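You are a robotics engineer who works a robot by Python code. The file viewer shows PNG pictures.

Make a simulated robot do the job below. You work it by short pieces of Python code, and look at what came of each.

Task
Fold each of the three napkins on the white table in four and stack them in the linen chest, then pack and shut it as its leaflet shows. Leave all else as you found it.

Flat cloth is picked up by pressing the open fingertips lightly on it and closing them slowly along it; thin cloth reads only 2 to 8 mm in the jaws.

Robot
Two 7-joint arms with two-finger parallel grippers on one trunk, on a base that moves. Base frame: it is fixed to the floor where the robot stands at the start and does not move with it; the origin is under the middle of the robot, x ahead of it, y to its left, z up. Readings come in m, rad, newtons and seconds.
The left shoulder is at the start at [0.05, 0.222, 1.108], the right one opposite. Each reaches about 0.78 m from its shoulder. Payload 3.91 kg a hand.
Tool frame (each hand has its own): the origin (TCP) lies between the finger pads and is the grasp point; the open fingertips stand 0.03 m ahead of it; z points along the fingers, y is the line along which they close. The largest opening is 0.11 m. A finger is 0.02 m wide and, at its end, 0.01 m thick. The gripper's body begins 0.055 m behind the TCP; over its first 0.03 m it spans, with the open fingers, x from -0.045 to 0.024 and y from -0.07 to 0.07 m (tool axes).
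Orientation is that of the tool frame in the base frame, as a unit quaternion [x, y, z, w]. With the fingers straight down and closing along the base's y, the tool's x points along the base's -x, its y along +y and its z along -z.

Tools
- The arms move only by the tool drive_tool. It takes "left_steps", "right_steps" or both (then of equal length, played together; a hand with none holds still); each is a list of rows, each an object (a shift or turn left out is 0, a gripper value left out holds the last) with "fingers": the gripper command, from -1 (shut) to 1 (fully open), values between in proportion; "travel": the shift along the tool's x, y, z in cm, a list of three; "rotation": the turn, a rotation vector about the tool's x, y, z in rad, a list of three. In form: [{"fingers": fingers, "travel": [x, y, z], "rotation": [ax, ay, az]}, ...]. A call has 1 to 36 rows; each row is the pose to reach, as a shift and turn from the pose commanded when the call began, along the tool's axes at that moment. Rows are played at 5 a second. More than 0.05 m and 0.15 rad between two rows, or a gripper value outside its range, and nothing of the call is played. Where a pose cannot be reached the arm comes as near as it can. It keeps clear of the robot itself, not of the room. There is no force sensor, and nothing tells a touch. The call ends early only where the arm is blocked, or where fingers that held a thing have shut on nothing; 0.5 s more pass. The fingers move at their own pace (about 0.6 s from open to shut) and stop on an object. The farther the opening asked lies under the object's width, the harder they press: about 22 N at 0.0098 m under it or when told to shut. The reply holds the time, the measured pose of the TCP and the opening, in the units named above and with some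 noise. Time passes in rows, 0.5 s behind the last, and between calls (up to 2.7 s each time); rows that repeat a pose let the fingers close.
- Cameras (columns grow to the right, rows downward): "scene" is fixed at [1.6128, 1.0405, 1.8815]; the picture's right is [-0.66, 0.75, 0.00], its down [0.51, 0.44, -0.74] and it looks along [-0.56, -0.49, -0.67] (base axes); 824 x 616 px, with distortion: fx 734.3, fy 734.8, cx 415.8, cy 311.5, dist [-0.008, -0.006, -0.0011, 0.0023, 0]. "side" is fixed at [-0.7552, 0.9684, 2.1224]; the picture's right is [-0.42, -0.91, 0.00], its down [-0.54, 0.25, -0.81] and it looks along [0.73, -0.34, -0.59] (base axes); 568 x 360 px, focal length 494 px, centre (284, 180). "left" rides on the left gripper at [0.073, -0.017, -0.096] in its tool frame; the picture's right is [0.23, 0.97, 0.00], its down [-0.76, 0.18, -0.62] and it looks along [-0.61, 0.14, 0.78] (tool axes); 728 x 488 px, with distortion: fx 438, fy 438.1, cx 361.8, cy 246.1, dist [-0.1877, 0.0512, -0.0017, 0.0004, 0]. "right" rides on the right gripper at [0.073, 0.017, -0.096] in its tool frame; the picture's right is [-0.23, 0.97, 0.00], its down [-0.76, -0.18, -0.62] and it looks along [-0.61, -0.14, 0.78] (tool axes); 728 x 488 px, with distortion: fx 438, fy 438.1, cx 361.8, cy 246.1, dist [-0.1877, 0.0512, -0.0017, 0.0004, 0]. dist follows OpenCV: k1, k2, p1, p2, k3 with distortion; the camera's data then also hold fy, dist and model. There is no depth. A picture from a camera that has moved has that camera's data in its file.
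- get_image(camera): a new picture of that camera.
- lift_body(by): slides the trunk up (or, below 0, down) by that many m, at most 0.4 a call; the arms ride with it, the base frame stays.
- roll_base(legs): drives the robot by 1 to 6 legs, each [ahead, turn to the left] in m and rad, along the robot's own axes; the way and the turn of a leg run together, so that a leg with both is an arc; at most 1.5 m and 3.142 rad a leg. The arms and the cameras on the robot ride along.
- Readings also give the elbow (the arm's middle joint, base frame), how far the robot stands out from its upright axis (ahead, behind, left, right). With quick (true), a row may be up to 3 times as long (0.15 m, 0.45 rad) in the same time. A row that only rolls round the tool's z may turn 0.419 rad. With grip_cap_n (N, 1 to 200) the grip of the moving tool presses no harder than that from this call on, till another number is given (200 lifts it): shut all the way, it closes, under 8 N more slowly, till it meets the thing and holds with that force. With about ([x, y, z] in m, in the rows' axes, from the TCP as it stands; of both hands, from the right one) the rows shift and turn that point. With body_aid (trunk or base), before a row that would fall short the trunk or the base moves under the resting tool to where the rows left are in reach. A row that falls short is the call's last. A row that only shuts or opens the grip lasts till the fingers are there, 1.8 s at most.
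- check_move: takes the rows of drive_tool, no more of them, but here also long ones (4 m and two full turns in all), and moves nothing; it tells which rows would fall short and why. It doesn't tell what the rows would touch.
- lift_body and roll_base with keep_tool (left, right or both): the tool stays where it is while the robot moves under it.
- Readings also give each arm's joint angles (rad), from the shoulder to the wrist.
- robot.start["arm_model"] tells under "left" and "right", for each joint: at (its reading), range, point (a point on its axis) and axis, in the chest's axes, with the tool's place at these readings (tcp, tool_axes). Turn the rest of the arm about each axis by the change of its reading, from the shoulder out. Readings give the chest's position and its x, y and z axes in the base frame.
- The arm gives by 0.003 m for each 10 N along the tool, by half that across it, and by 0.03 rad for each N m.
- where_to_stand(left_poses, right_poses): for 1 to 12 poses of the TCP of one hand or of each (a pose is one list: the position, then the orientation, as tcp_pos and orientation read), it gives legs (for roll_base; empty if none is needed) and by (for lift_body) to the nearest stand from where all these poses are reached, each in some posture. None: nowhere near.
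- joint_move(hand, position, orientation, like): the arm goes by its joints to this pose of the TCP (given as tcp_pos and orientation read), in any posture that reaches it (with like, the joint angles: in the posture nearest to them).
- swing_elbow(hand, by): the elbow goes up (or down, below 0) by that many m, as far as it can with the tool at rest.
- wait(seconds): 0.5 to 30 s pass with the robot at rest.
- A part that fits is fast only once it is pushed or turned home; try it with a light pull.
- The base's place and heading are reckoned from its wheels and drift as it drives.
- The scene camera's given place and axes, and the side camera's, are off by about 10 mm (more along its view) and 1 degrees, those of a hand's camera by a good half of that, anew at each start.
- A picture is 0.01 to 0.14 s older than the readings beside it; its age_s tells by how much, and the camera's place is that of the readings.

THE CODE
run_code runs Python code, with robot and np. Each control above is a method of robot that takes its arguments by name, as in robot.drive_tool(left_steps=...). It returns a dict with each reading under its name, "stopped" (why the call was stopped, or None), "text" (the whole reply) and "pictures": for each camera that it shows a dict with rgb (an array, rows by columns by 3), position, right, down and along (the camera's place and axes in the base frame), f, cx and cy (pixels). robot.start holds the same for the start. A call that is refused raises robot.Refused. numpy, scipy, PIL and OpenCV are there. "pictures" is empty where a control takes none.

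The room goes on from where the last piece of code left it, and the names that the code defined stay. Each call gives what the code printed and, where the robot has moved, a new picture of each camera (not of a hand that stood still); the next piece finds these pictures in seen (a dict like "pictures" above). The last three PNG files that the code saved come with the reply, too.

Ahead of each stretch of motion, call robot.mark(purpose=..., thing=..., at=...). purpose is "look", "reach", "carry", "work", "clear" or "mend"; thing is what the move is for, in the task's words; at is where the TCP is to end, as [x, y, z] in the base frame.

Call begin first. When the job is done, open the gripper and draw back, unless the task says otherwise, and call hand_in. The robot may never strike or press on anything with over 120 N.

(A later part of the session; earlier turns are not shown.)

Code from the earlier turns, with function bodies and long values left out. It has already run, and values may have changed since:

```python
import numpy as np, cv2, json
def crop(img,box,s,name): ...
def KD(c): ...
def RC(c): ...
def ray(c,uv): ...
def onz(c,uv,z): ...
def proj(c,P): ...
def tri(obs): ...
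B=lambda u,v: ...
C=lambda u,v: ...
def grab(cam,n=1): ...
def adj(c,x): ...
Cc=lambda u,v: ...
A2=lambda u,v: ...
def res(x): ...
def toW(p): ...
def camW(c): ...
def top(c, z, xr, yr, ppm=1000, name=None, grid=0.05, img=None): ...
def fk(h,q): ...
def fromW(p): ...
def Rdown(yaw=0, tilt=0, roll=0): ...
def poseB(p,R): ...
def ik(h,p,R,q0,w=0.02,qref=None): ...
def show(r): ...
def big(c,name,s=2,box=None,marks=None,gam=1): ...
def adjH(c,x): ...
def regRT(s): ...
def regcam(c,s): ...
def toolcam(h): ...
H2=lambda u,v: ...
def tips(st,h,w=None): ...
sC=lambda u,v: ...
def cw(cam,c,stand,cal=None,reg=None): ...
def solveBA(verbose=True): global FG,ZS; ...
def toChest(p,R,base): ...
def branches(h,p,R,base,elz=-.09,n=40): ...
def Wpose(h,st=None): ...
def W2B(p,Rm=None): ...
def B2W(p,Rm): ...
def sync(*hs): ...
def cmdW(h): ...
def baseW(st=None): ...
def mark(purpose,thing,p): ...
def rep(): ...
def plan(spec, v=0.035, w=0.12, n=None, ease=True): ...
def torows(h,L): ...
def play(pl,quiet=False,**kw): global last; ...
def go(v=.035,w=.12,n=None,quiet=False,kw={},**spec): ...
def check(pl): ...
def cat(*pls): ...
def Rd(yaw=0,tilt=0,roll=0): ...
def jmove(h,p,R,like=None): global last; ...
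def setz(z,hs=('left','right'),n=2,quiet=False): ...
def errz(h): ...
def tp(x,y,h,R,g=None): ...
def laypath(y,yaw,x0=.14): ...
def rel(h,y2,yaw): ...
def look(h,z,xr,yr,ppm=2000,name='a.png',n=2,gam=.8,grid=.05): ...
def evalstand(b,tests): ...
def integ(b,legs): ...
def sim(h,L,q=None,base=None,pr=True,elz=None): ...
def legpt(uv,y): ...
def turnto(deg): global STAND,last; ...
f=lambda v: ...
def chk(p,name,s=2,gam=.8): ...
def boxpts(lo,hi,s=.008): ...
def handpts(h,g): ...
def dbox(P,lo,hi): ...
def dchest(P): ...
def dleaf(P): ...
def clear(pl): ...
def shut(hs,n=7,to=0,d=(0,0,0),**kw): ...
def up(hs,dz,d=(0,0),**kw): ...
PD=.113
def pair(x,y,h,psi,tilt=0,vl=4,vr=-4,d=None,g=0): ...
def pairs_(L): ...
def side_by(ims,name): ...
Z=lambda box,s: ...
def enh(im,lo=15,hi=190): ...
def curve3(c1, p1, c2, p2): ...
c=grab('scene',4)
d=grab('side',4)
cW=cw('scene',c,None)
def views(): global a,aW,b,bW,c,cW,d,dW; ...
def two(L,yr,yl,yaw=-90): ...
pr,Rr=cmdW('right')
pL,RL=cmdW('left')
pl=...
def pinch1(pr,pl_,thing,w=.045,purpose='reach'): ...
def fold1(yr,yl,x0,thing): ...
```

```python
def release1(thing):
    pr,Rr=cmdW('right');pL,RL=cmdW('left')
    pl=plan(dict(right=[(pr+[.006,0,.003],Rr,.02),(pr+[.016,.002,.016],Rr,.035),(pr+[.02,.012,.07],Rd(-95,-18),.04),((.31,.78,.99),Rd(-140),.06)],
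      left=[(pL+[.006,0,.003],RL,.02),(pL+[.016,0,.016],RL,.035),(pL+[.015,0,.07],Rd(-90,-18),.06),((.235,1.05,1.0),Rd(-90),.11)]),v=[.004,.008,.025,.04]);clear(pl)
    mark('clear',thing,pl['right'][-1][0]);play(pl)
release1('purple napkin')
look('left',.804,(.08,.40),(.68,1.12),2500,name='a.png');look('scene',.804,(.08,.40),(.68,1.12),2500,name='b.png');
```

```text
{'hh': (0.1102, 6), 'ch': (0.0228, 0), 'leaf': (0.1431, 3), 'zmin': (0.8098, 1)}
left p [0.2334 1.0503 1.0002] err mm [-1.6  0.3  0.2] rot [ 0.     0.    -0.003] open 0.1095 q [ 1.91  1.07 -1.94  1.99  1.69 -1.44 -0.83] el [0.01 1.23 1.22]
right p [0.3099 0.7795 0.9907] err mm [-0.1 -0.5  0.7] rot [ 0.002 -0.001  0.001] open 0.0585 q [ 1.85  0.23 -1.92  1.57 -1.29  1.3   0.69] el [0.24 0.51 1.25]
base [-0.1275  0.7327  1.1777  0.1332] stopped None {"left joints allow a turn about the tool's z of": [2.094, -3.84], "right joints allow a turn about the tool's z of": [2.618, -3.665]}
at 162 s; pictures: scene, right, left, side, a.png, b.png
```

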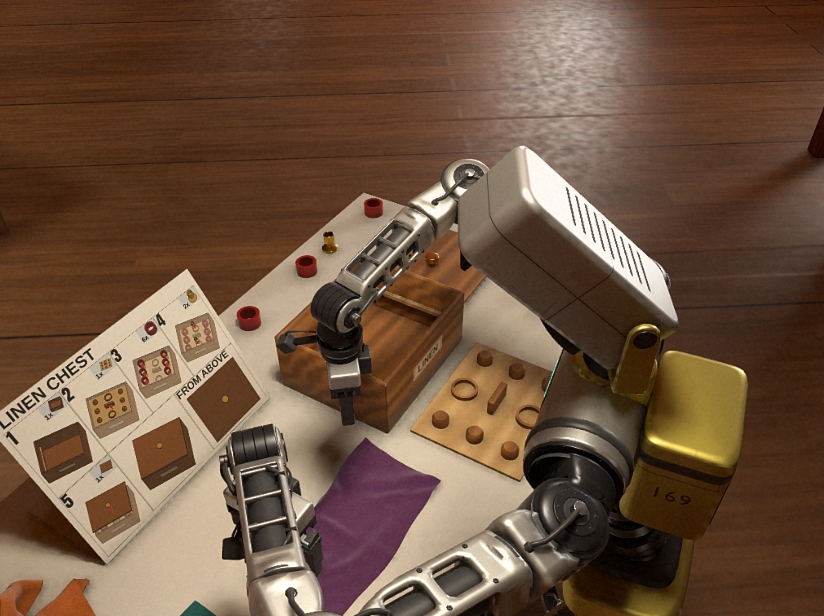

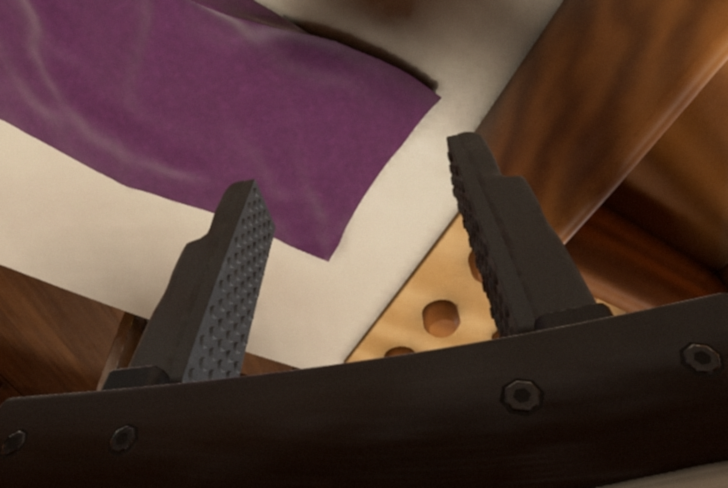

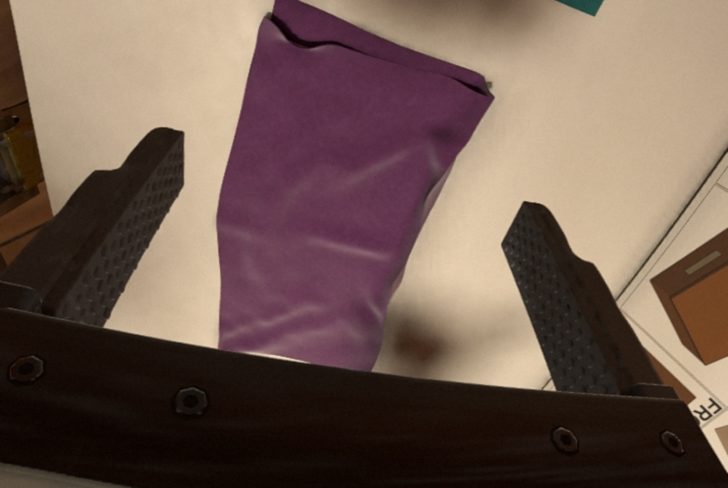

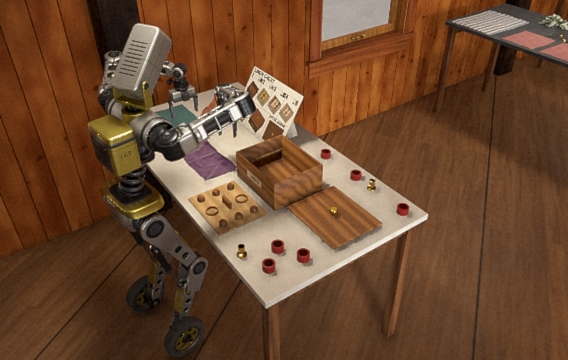

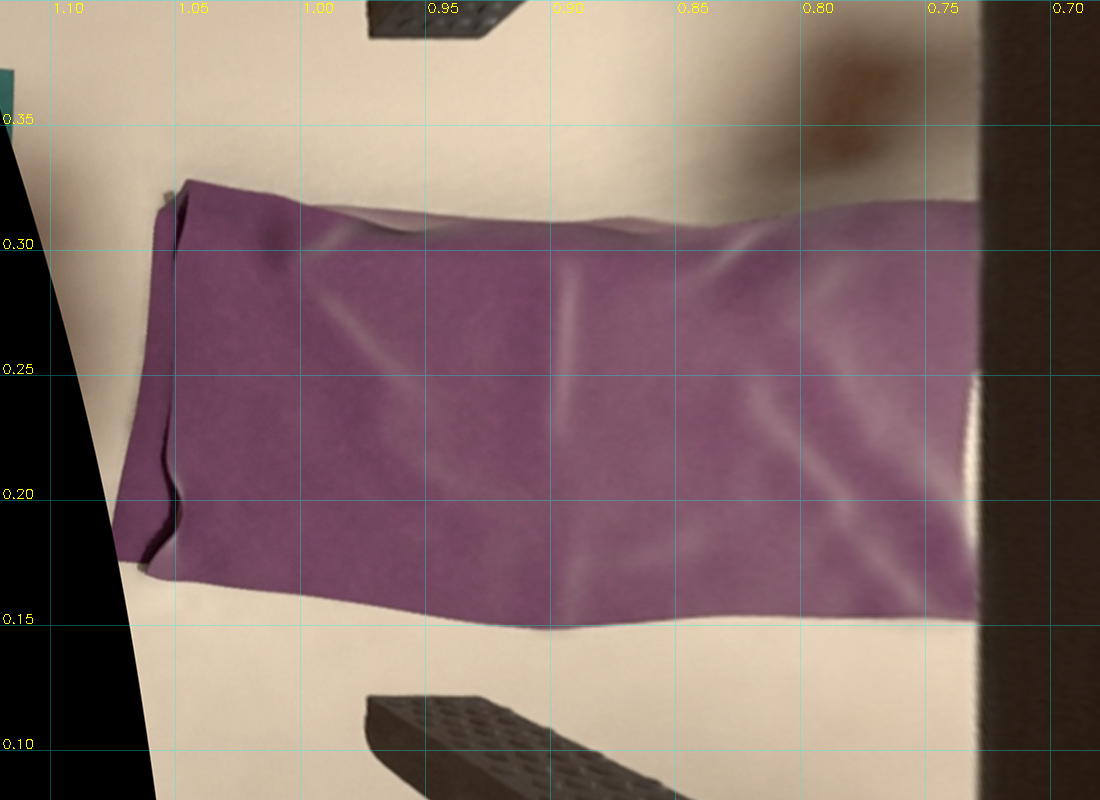

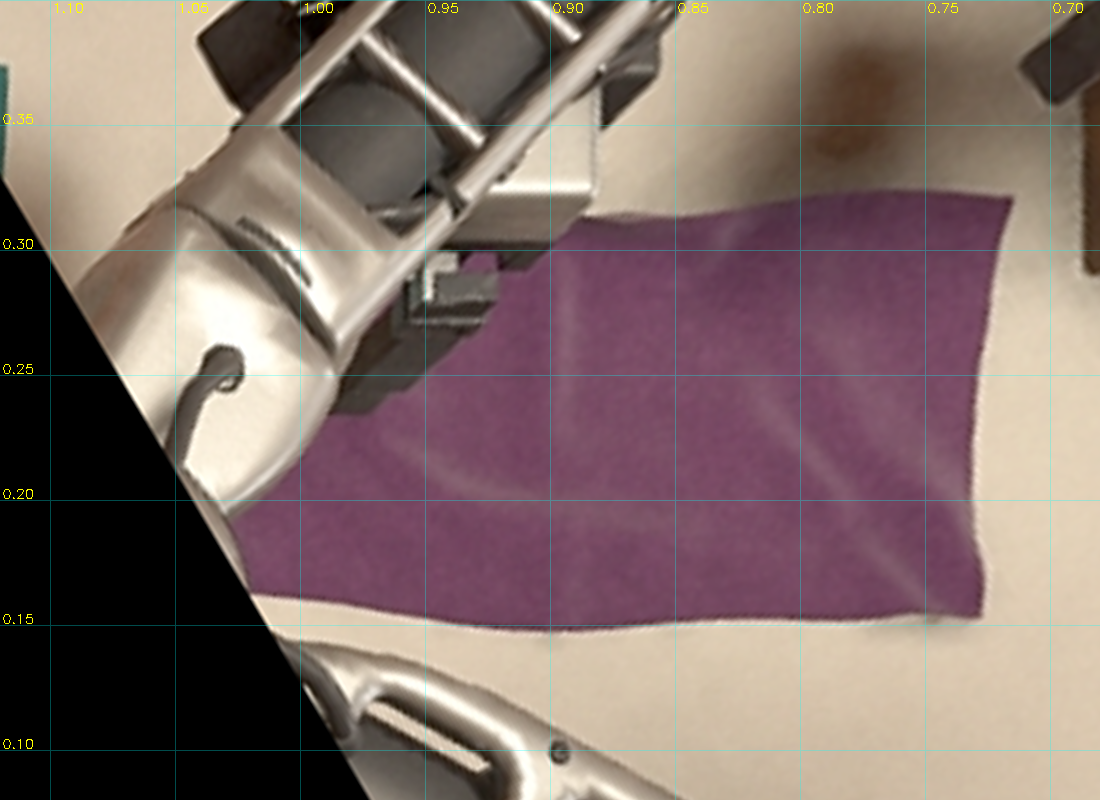

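```python
def pinch2(near,far,thing,w=.06,tl=2,tr=-4):
    global PD
    ps=np.degrees(np.arctan2(far[1]-near[1],far[0]-near[0]));PD=float(np.hypot(far[0]-near[0],far[1]-near[1]));cx,cy=(near[0]+far[0])/2,(near[1]+far[1])/2
    A=pair(cx,cy,.09,ps,0,tl+3,tr-1,d=PD+.02,g=w);B_=pair(cx,cy,.03,ps,0,tl,tr,g=w);C_=pair(cx,cy,.0002,ps,0,tl,tr,g=w)
    W0={'left':tp(near[0]-.01,near[1]+.05,.15,Rd(-30,4),w+.01),'right':tp(far[0]+.02,far[1]-.04,.14,Rd(-170,-3),w)}
    pl=plan(pairs_([W0,A,B_,C_]),v=[.035,.03,.025,.012]);check(pl);clear(pl)
    mark('reach',thing,pl['right'][-1][0]);play(pl)
    mark('work',thing,pl['right'][-1][0]);shut(['left','right'],10,d=(.012,0,.0008))
pinch2((.188,.897),(.295,.889),'purple napkin')
a=grab('left',3);b=grab('right',3)
side_by([big(a,None,4,(270,60,460,260),gam=.5),big(b,None,4,(255,60,445,260),gam=.5)],'a.png')
```

```text
19 every row is in reach
{'hh': (0.0264, 16), 'ch': (0.068, 0), 'leaf': (0.1713, 18), 'zmin': (0.7995, 18)}
left p [0.1862 0.8976 0.8319] err mm [-0.8  0.5  1.7] rot [ 0.    -0.002  0.003] open 0.0577 q [ 1.55  0.6  -2.12  2.08  1.22 -1.09  1.37] el [0.12 1.15 1.16]
right p [0.2967 0.8892 0.8322] err mm [-0.4  0.3  2.1] rot [ 0.     0.002 -0.003] open 0.0585 q [ 1.48 -0.23 -2.07  0.96 -1.27  1.14  1.34] el [0.22 0.64 1.14]
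base [-0.128   0.7325  1.1751  0.1332] stopped None {"left joints allow a turn about the tool's z of": [4.538, -1.745], "right joints allow a turn about the tool's z of": [1.745, -4.363]}
left p [0.1977 0.8968 0.832 ] err mm [-1.3 -0.2  1. ] rot [-0.001 -0.003 -0.   ] open 0.0026 q [ 1.55  0.59 -2.11  2.04  1.24 -1.08  1.34] el [0.13 1.14 1.16]
right p [0.3079 0.889  0.8321] err mm [-1.2  0.2  1.2] rot [ 0.003 -0.001 -0.   ] open 0.0026 q [ 1.47 -0.24 -2.07  0.91 -1.27  1.16  1.3 ] el [0.22 0.64 1.14]
base [-0.128   0.7326  1.1749  0.1332] stopped None {"left joints allow a turn about the tool's z of": [4.363, -1.745], "right joints allow a turn about the tool's z of": [1.745, -4.189]}
at 169 s; pictures: scene, right, left, side, a.png
```

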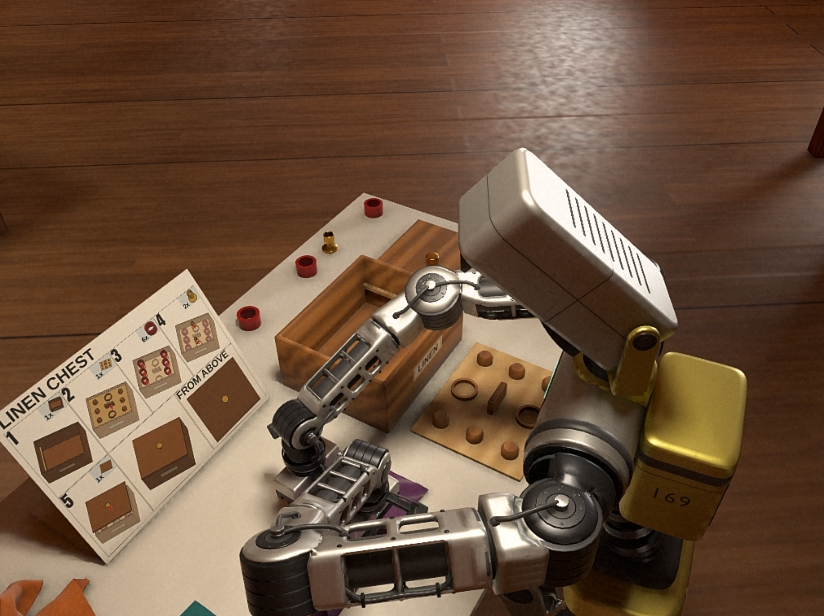

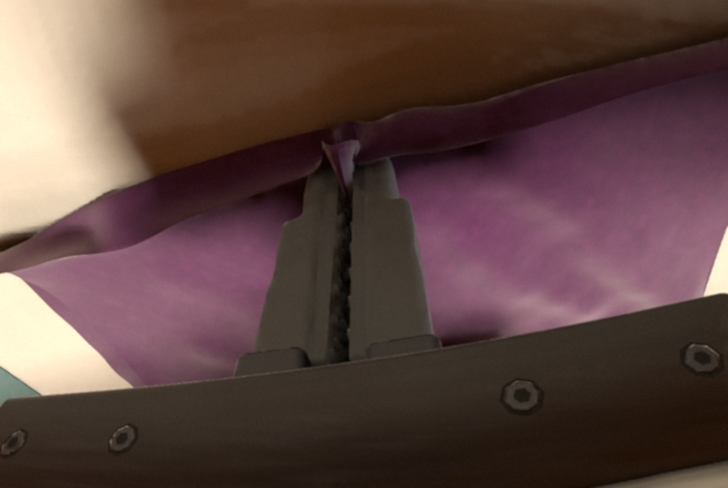

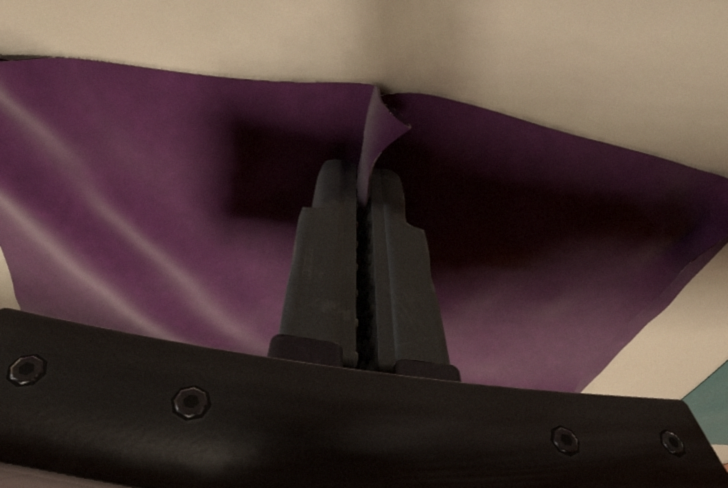

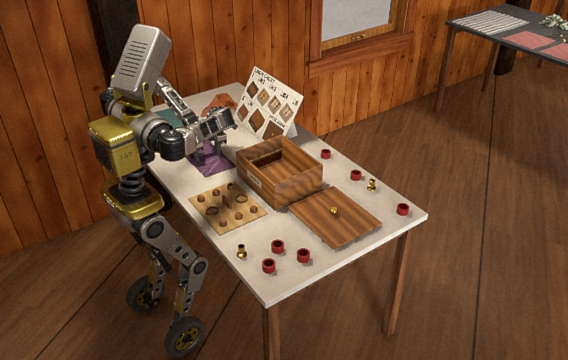

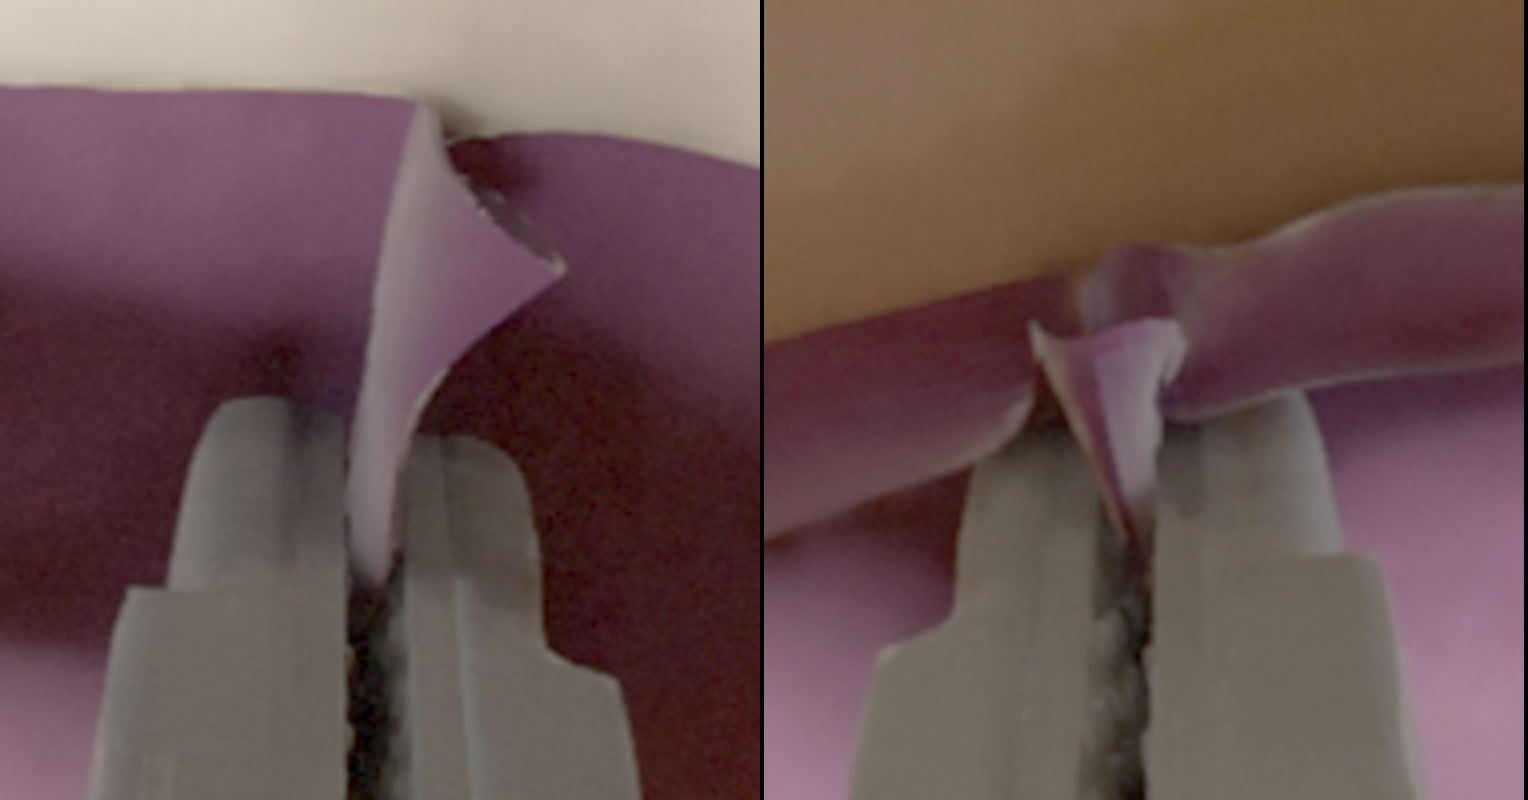

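```python
views()
top(cW,.803,(.1,.36),(.68,.85),4000,'a.png',.02,img=enh(c['rgb']))
big(enh(a['rgb'],5,150),'b.png',2)
big(enh(d['rgb']),'c.png',12,(175,135,245,185))
```

```text
at 169 s; pictures: a.png, b.png, c.png
```

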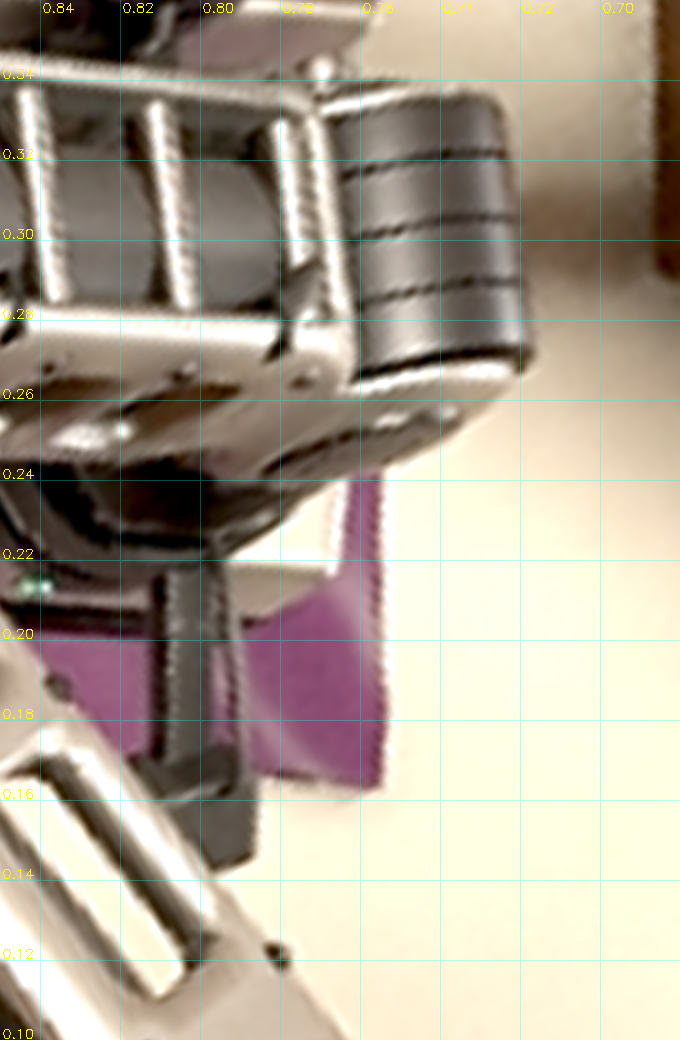

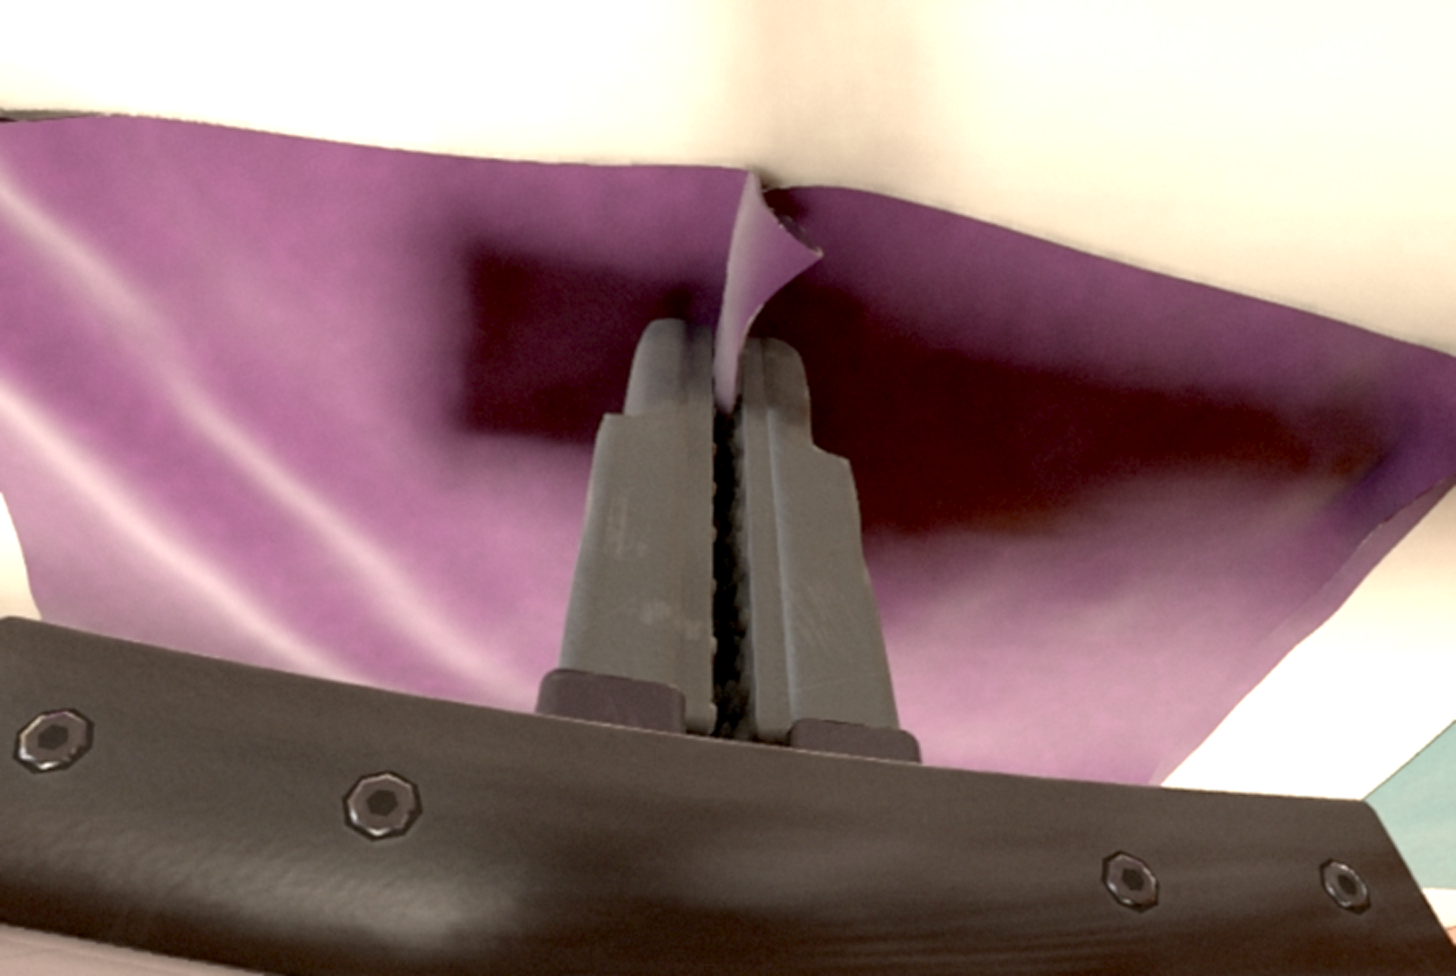

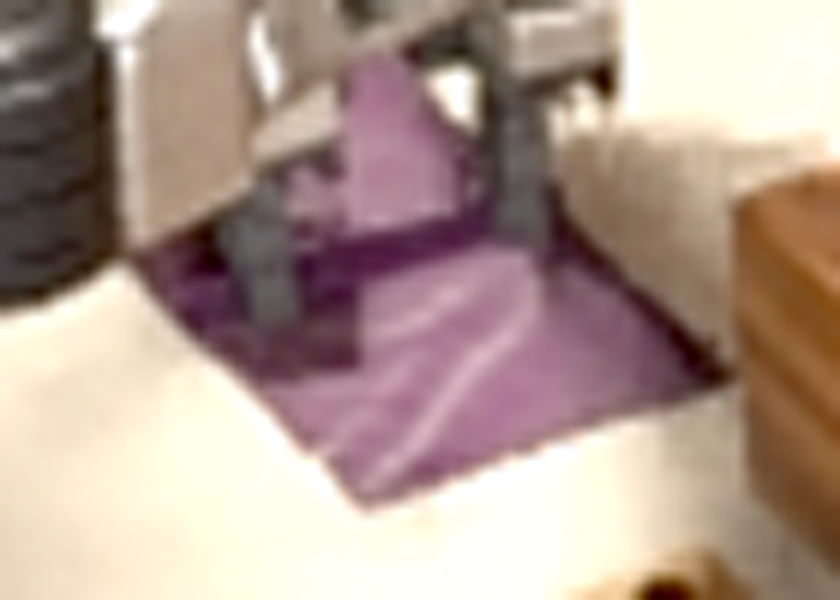

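```python
mark('work','purple napkin',(.305,.887,.92))
pl={h:[(cmdW(h)[0]+[0,0,z],cmdW(h)[1],0) for z in(.003,.01,.022,.038,.055,.072,.085,.09)] for h in('left','right')};play(pl)
views();big(enh(a['rgb'],5,150),'a.png',2);big(enh(d['rgb']),'b.png',12,(170,115,245,185))
```

```text
left p [0.1983 0.8972 0.921 ] err mm [-0.7  0.2  0. ] rot [-0.    -0.005 -0.   ] open 0.0026 q [ 1.73  0.65 -2.    2.16  1.46 -1.22  1.29] el [0.11 1.16 1.21]
right p [0.3085 0.8882 0.9215] err mm [-0.6 -0.6  0.6] rot [ 0.002  0.001 -0.002] open 0.0026 q [ 1.66 -0.17 -1.97  1.06 -1.21  1.27  1.35] el [0.23 0.63 1.2 ]
base [-0.1276  0.7327  1.1775  0.1332] stopped None {"left joints allow a turn about the tool's z of": [4.189, -1.745], "right joints allow a turn about the tool's z of": [1.745, -4.363]}
at 171 s; pictures: scene, right, left, side, a.png, b.png
```

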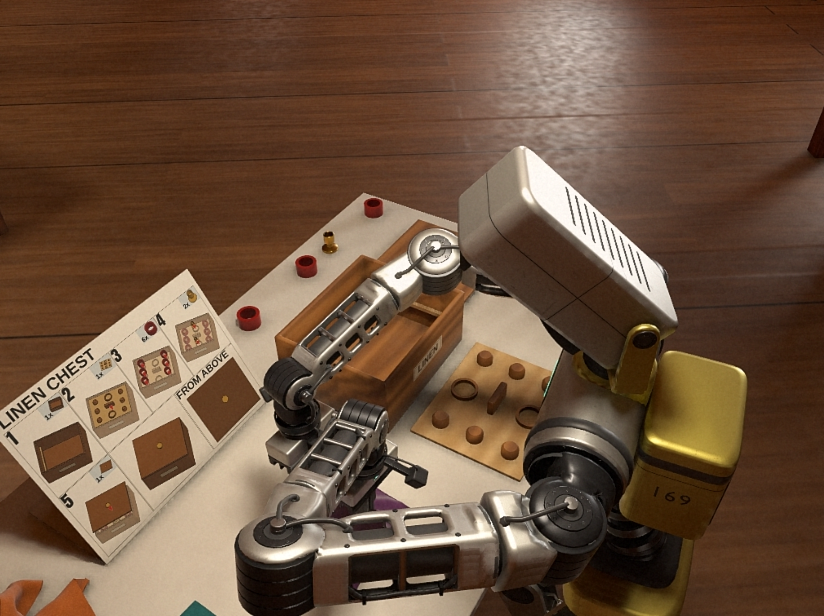

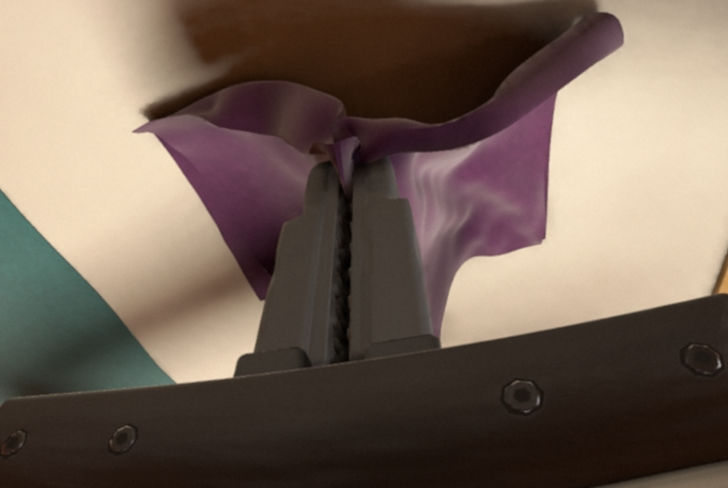

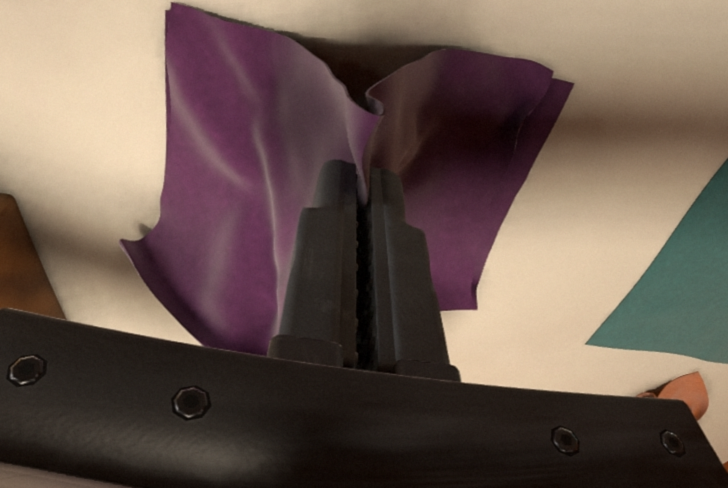

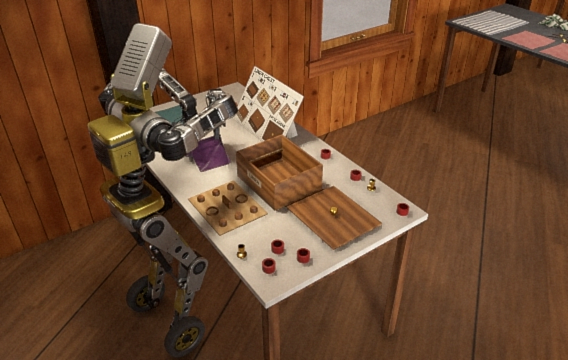

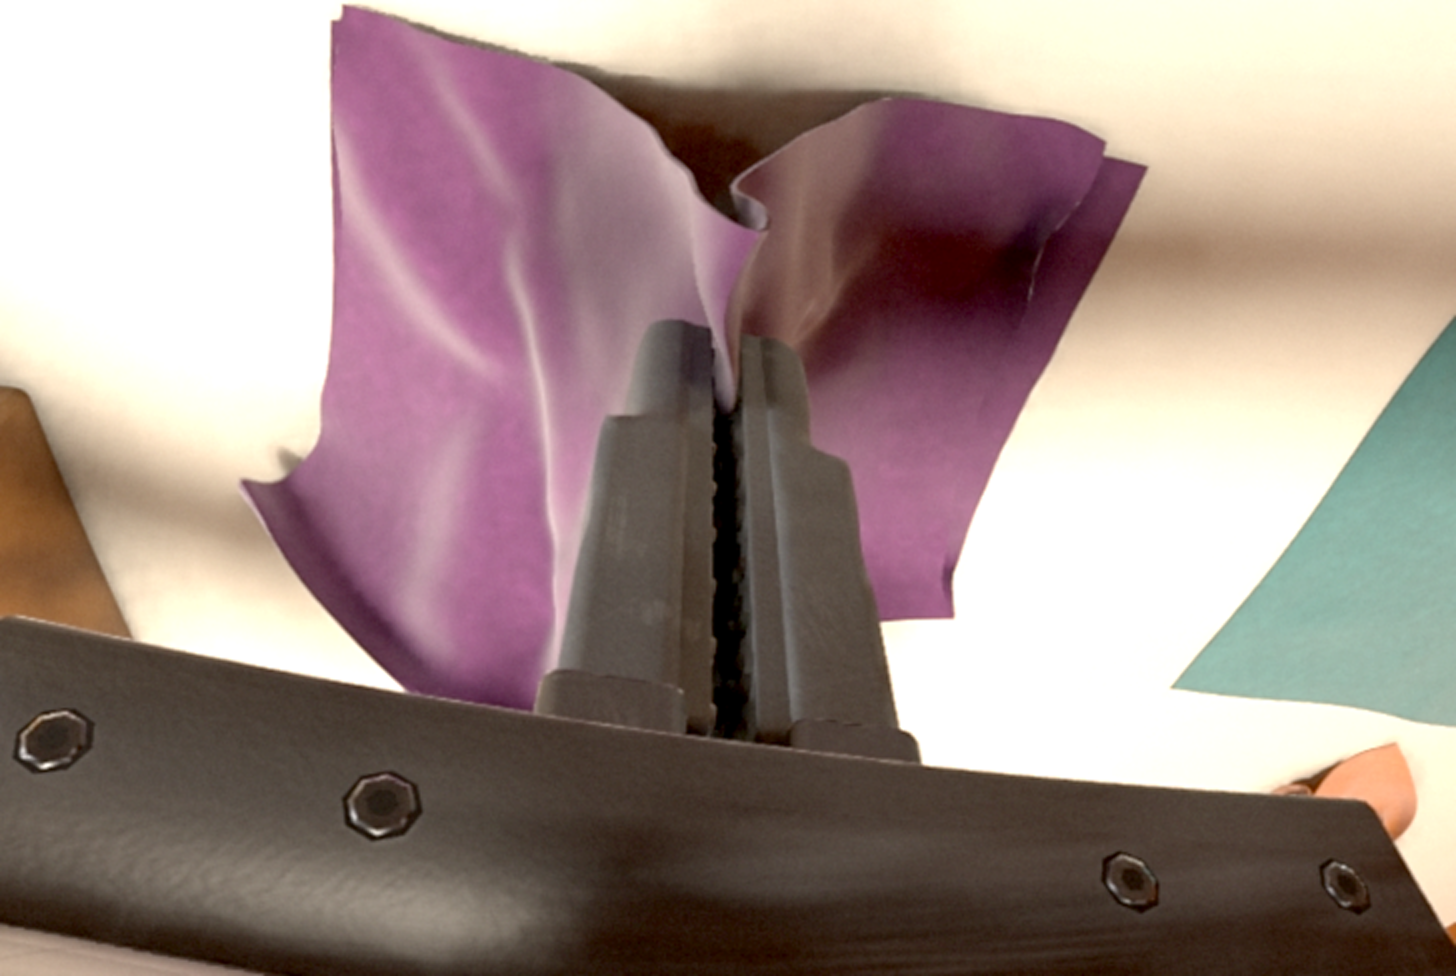

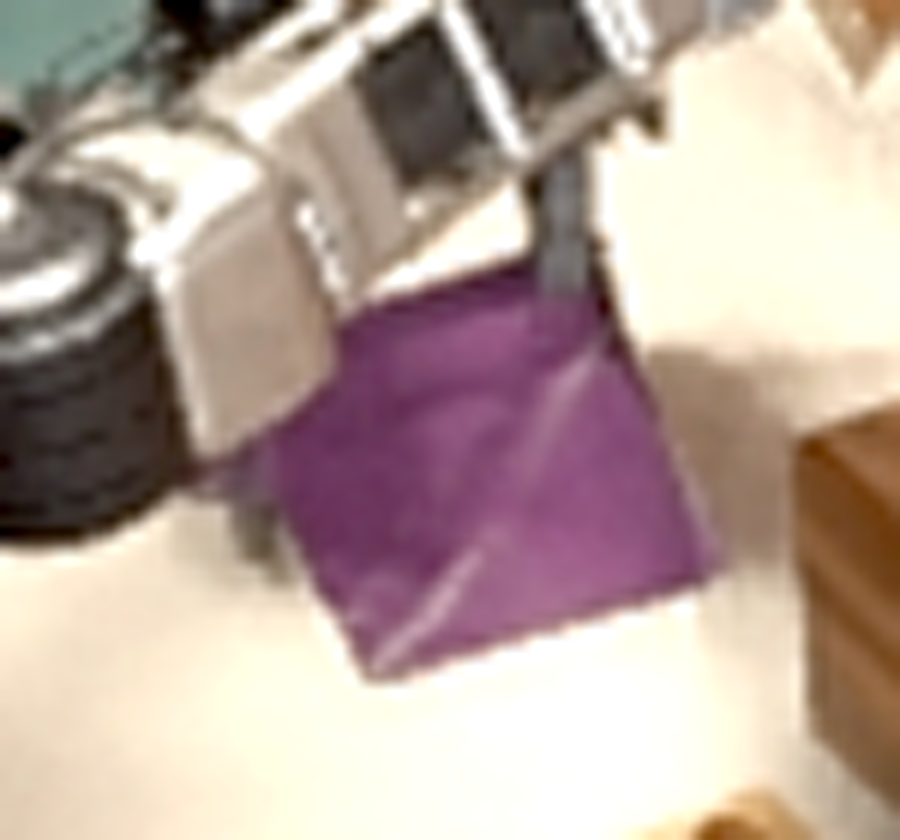

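```python
pl=plan(pairs_([pair(.252,.885,.17,-15,0,3,-4),pair(.26,.85,.26,-45,3,3,-4),pair(.28,.79,.325,-74,8,3,-4)]),v=.028,w=.08);check(pl);clear(pl)
mark('carry','purple napkin',pl['right'][-1][0]);play(pl)
views()
side_by([big(a,None,3,(220,0,460,340),gam=.6),big(b,None,3,(260,0,480,340),gam=.7)],'a.png')
side_by([big(c,None,6,(305,300,425,460),gam=.6),big(d,None,9,(190,70,270,165),gam=.6)],'b.png')
```

```text
17 every row is in reach
{'hh': (0.0264, 0), 'ch': (0.1419, 0), 'leaf': (0.2108, 0), 'zmin': (0.9058, 0)}
left p [0.2594 0.843  1.1542] err mm [-1.3 -0.1 -0.4] rot [ 0.002 -0.    -0.001] open 0.0026 q [ 2.04  0.49 -1.57  1.82  1.9  -1.58 -0.08] el [0.12 1.11 1.3 ]
right p [0.291  0.7362 1.1551] err mm [-0.2 -0.2  0.4] rot [-0.001  0.003  0.002] open 0.0026 q [ 2.34  0.39 -1.96  1.72 -0.97  1.34  2.58] el [0.17 0.45 1.37]
base [-0.1274  0.7327  1.1769  0.1332] stopped None {"left joints allow a turn about the tool's z of": [2.967, -3.665], "right joints allow a turn about the tool's z of": [0.873, -5.76]}
at 176 s; pictures: scene, right, left, side, a.png, b.png
```

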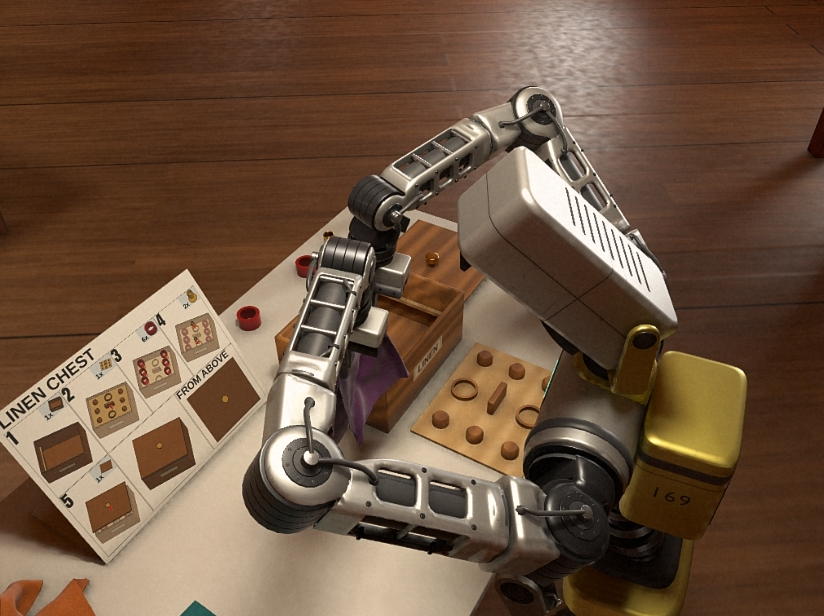

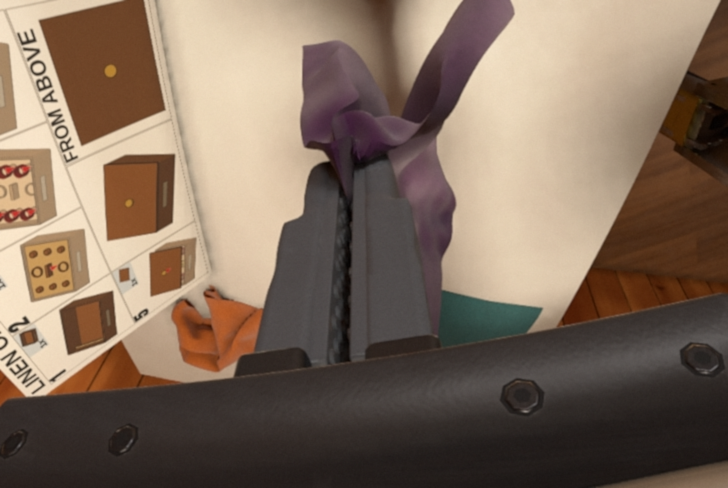

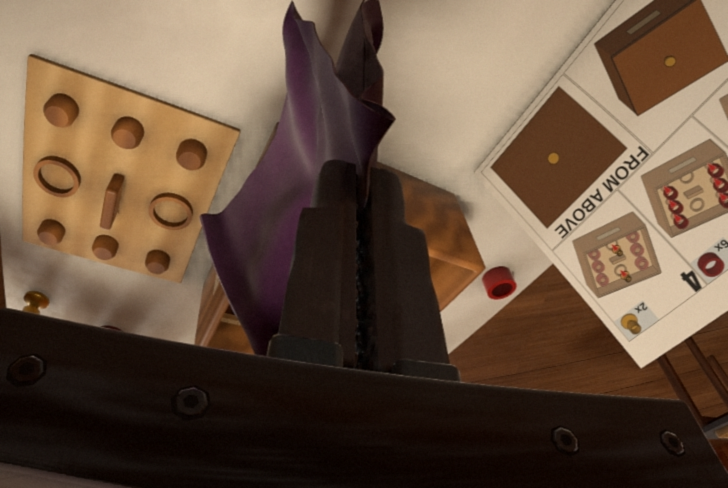

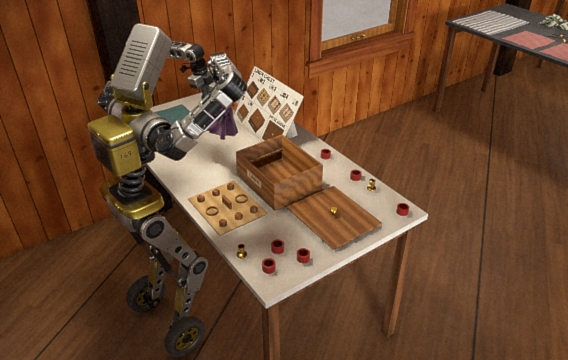

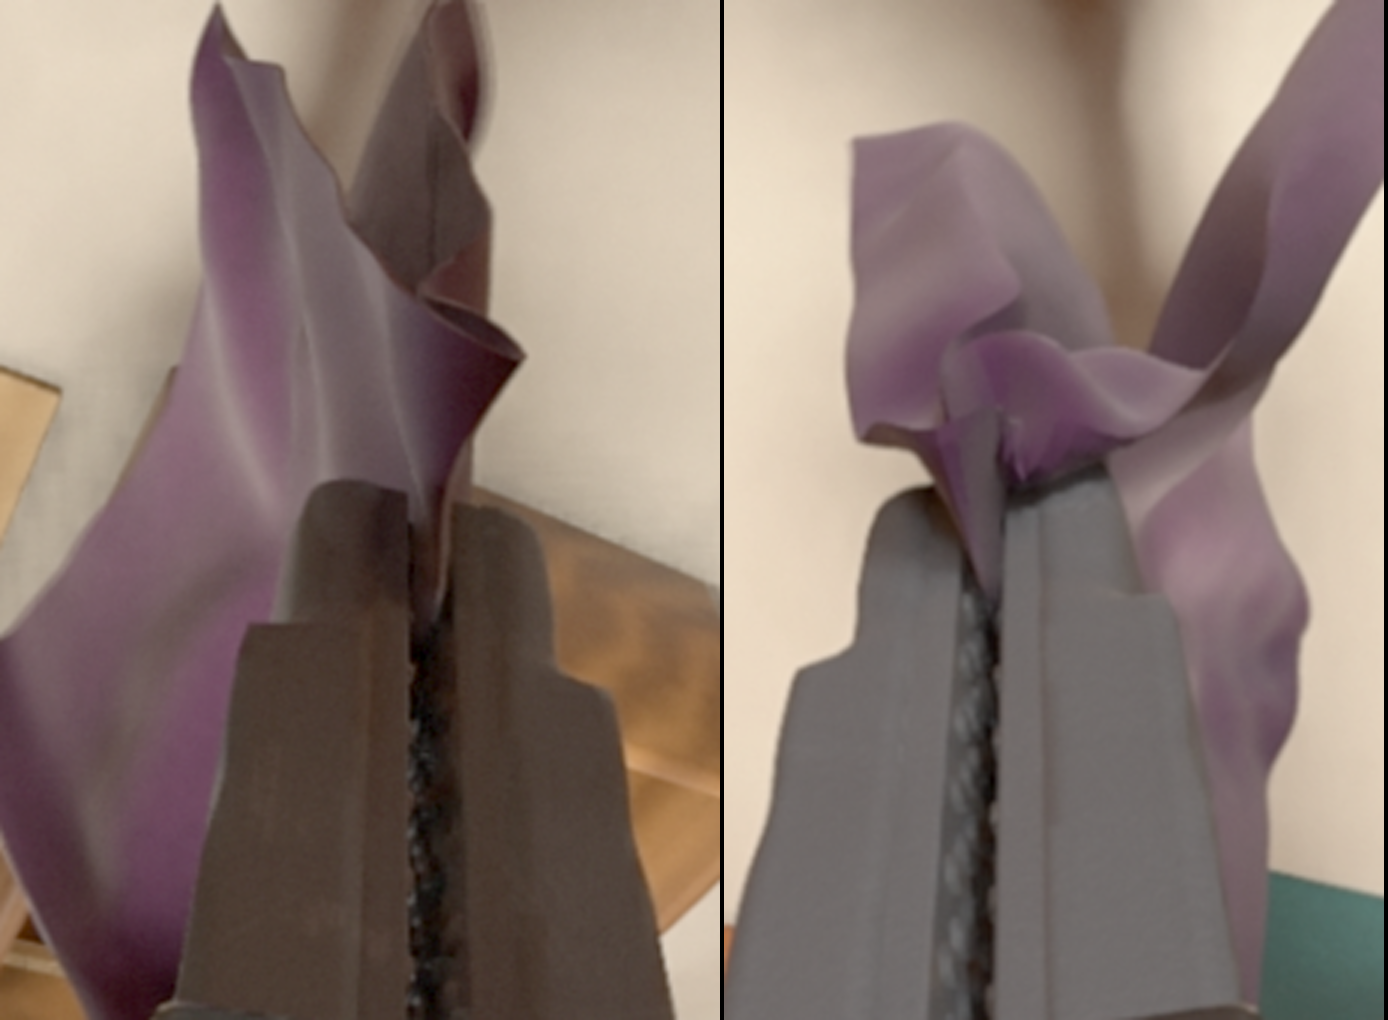

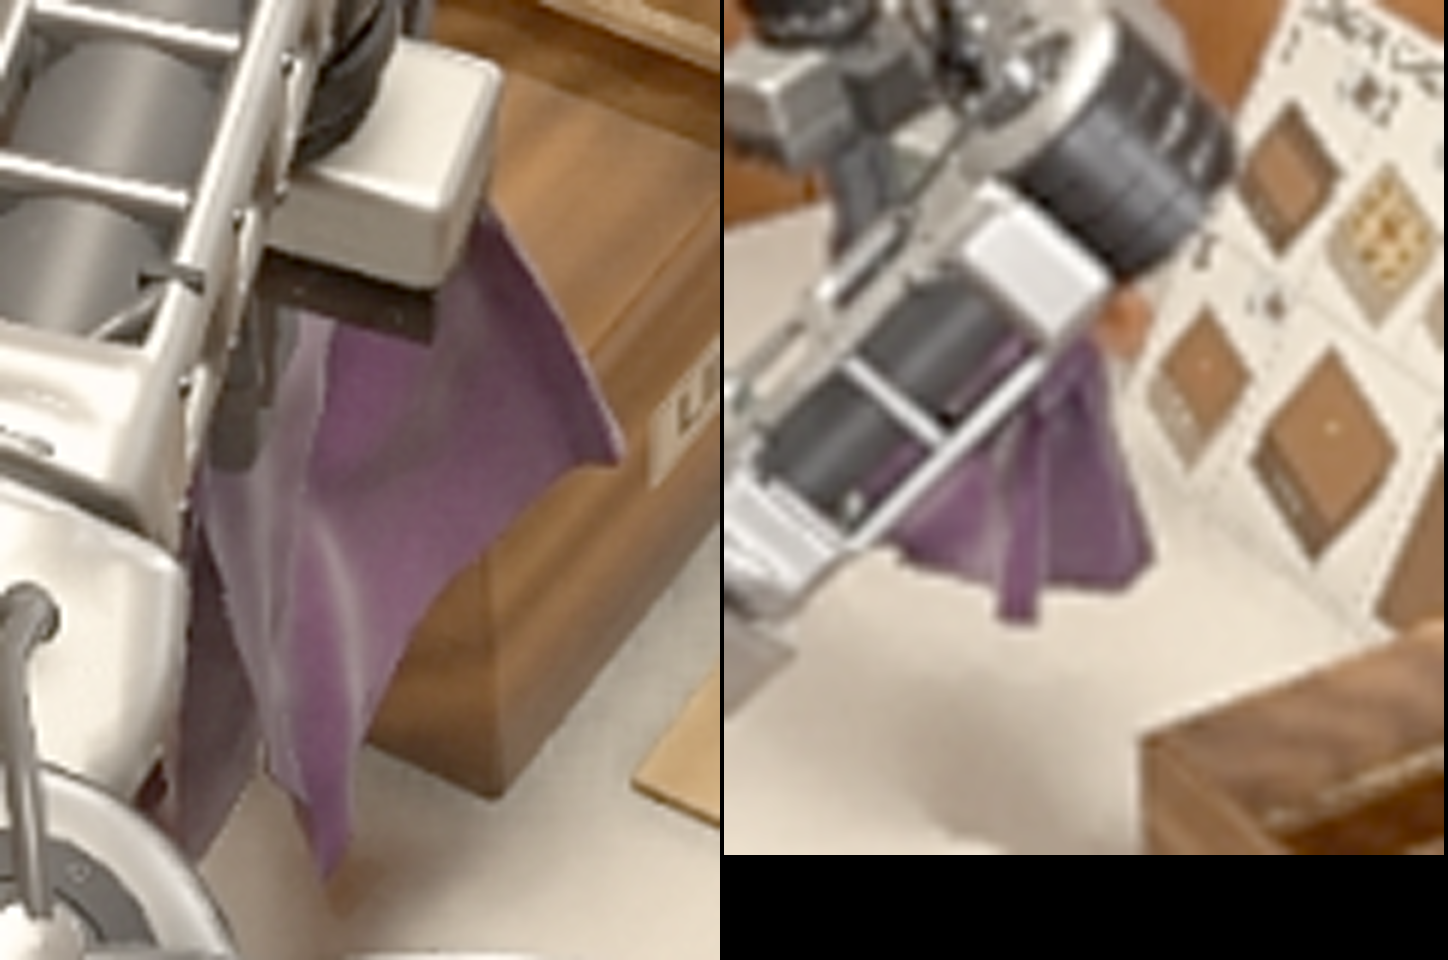

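```python
mark('carry','purple napkin',(.49,.48,1.0))
turnto(-7.5)
YC=.534
pl=plan(pairs_([pair(.36,.57,.325,-90,15,3,-4),pair(.43,YC,.29,-90,22,3,-4),pair(.495,YC,.185,-90,28,3,-4)]),v=.025,w=.08);check(pl);clear(pl)
```

```text
left p [0.2744 0.7365 1.1545] err mm [0. 0. 0.] rot [0. 0. 0.] open 0.0026 q [ 2.04  0.49 -1.57  1.82  1.9  -1.58 -0.08] el [0.21 1.04 1.3 ]
right p [0.2762 0.6255 1.1549] err mm [0. 0. 0.] rot [0. 0. 0.] open 0.0026 q [ 2.34  0.38 -1.96  1.72 -0.98  1.34  2.59] el [0.09 0.38 1.37]
base [-0.1279  0.7325  1.1769 -0.1368] stopped None {}
15 every row is in reach
{'hh': (0.0277, 1), 'ch': (0.0635, 14), 'leaf': (0.1244, 14), 'zmin': (0.9797, 14)}
at 178 s; pictures: scene, right, left, side
```

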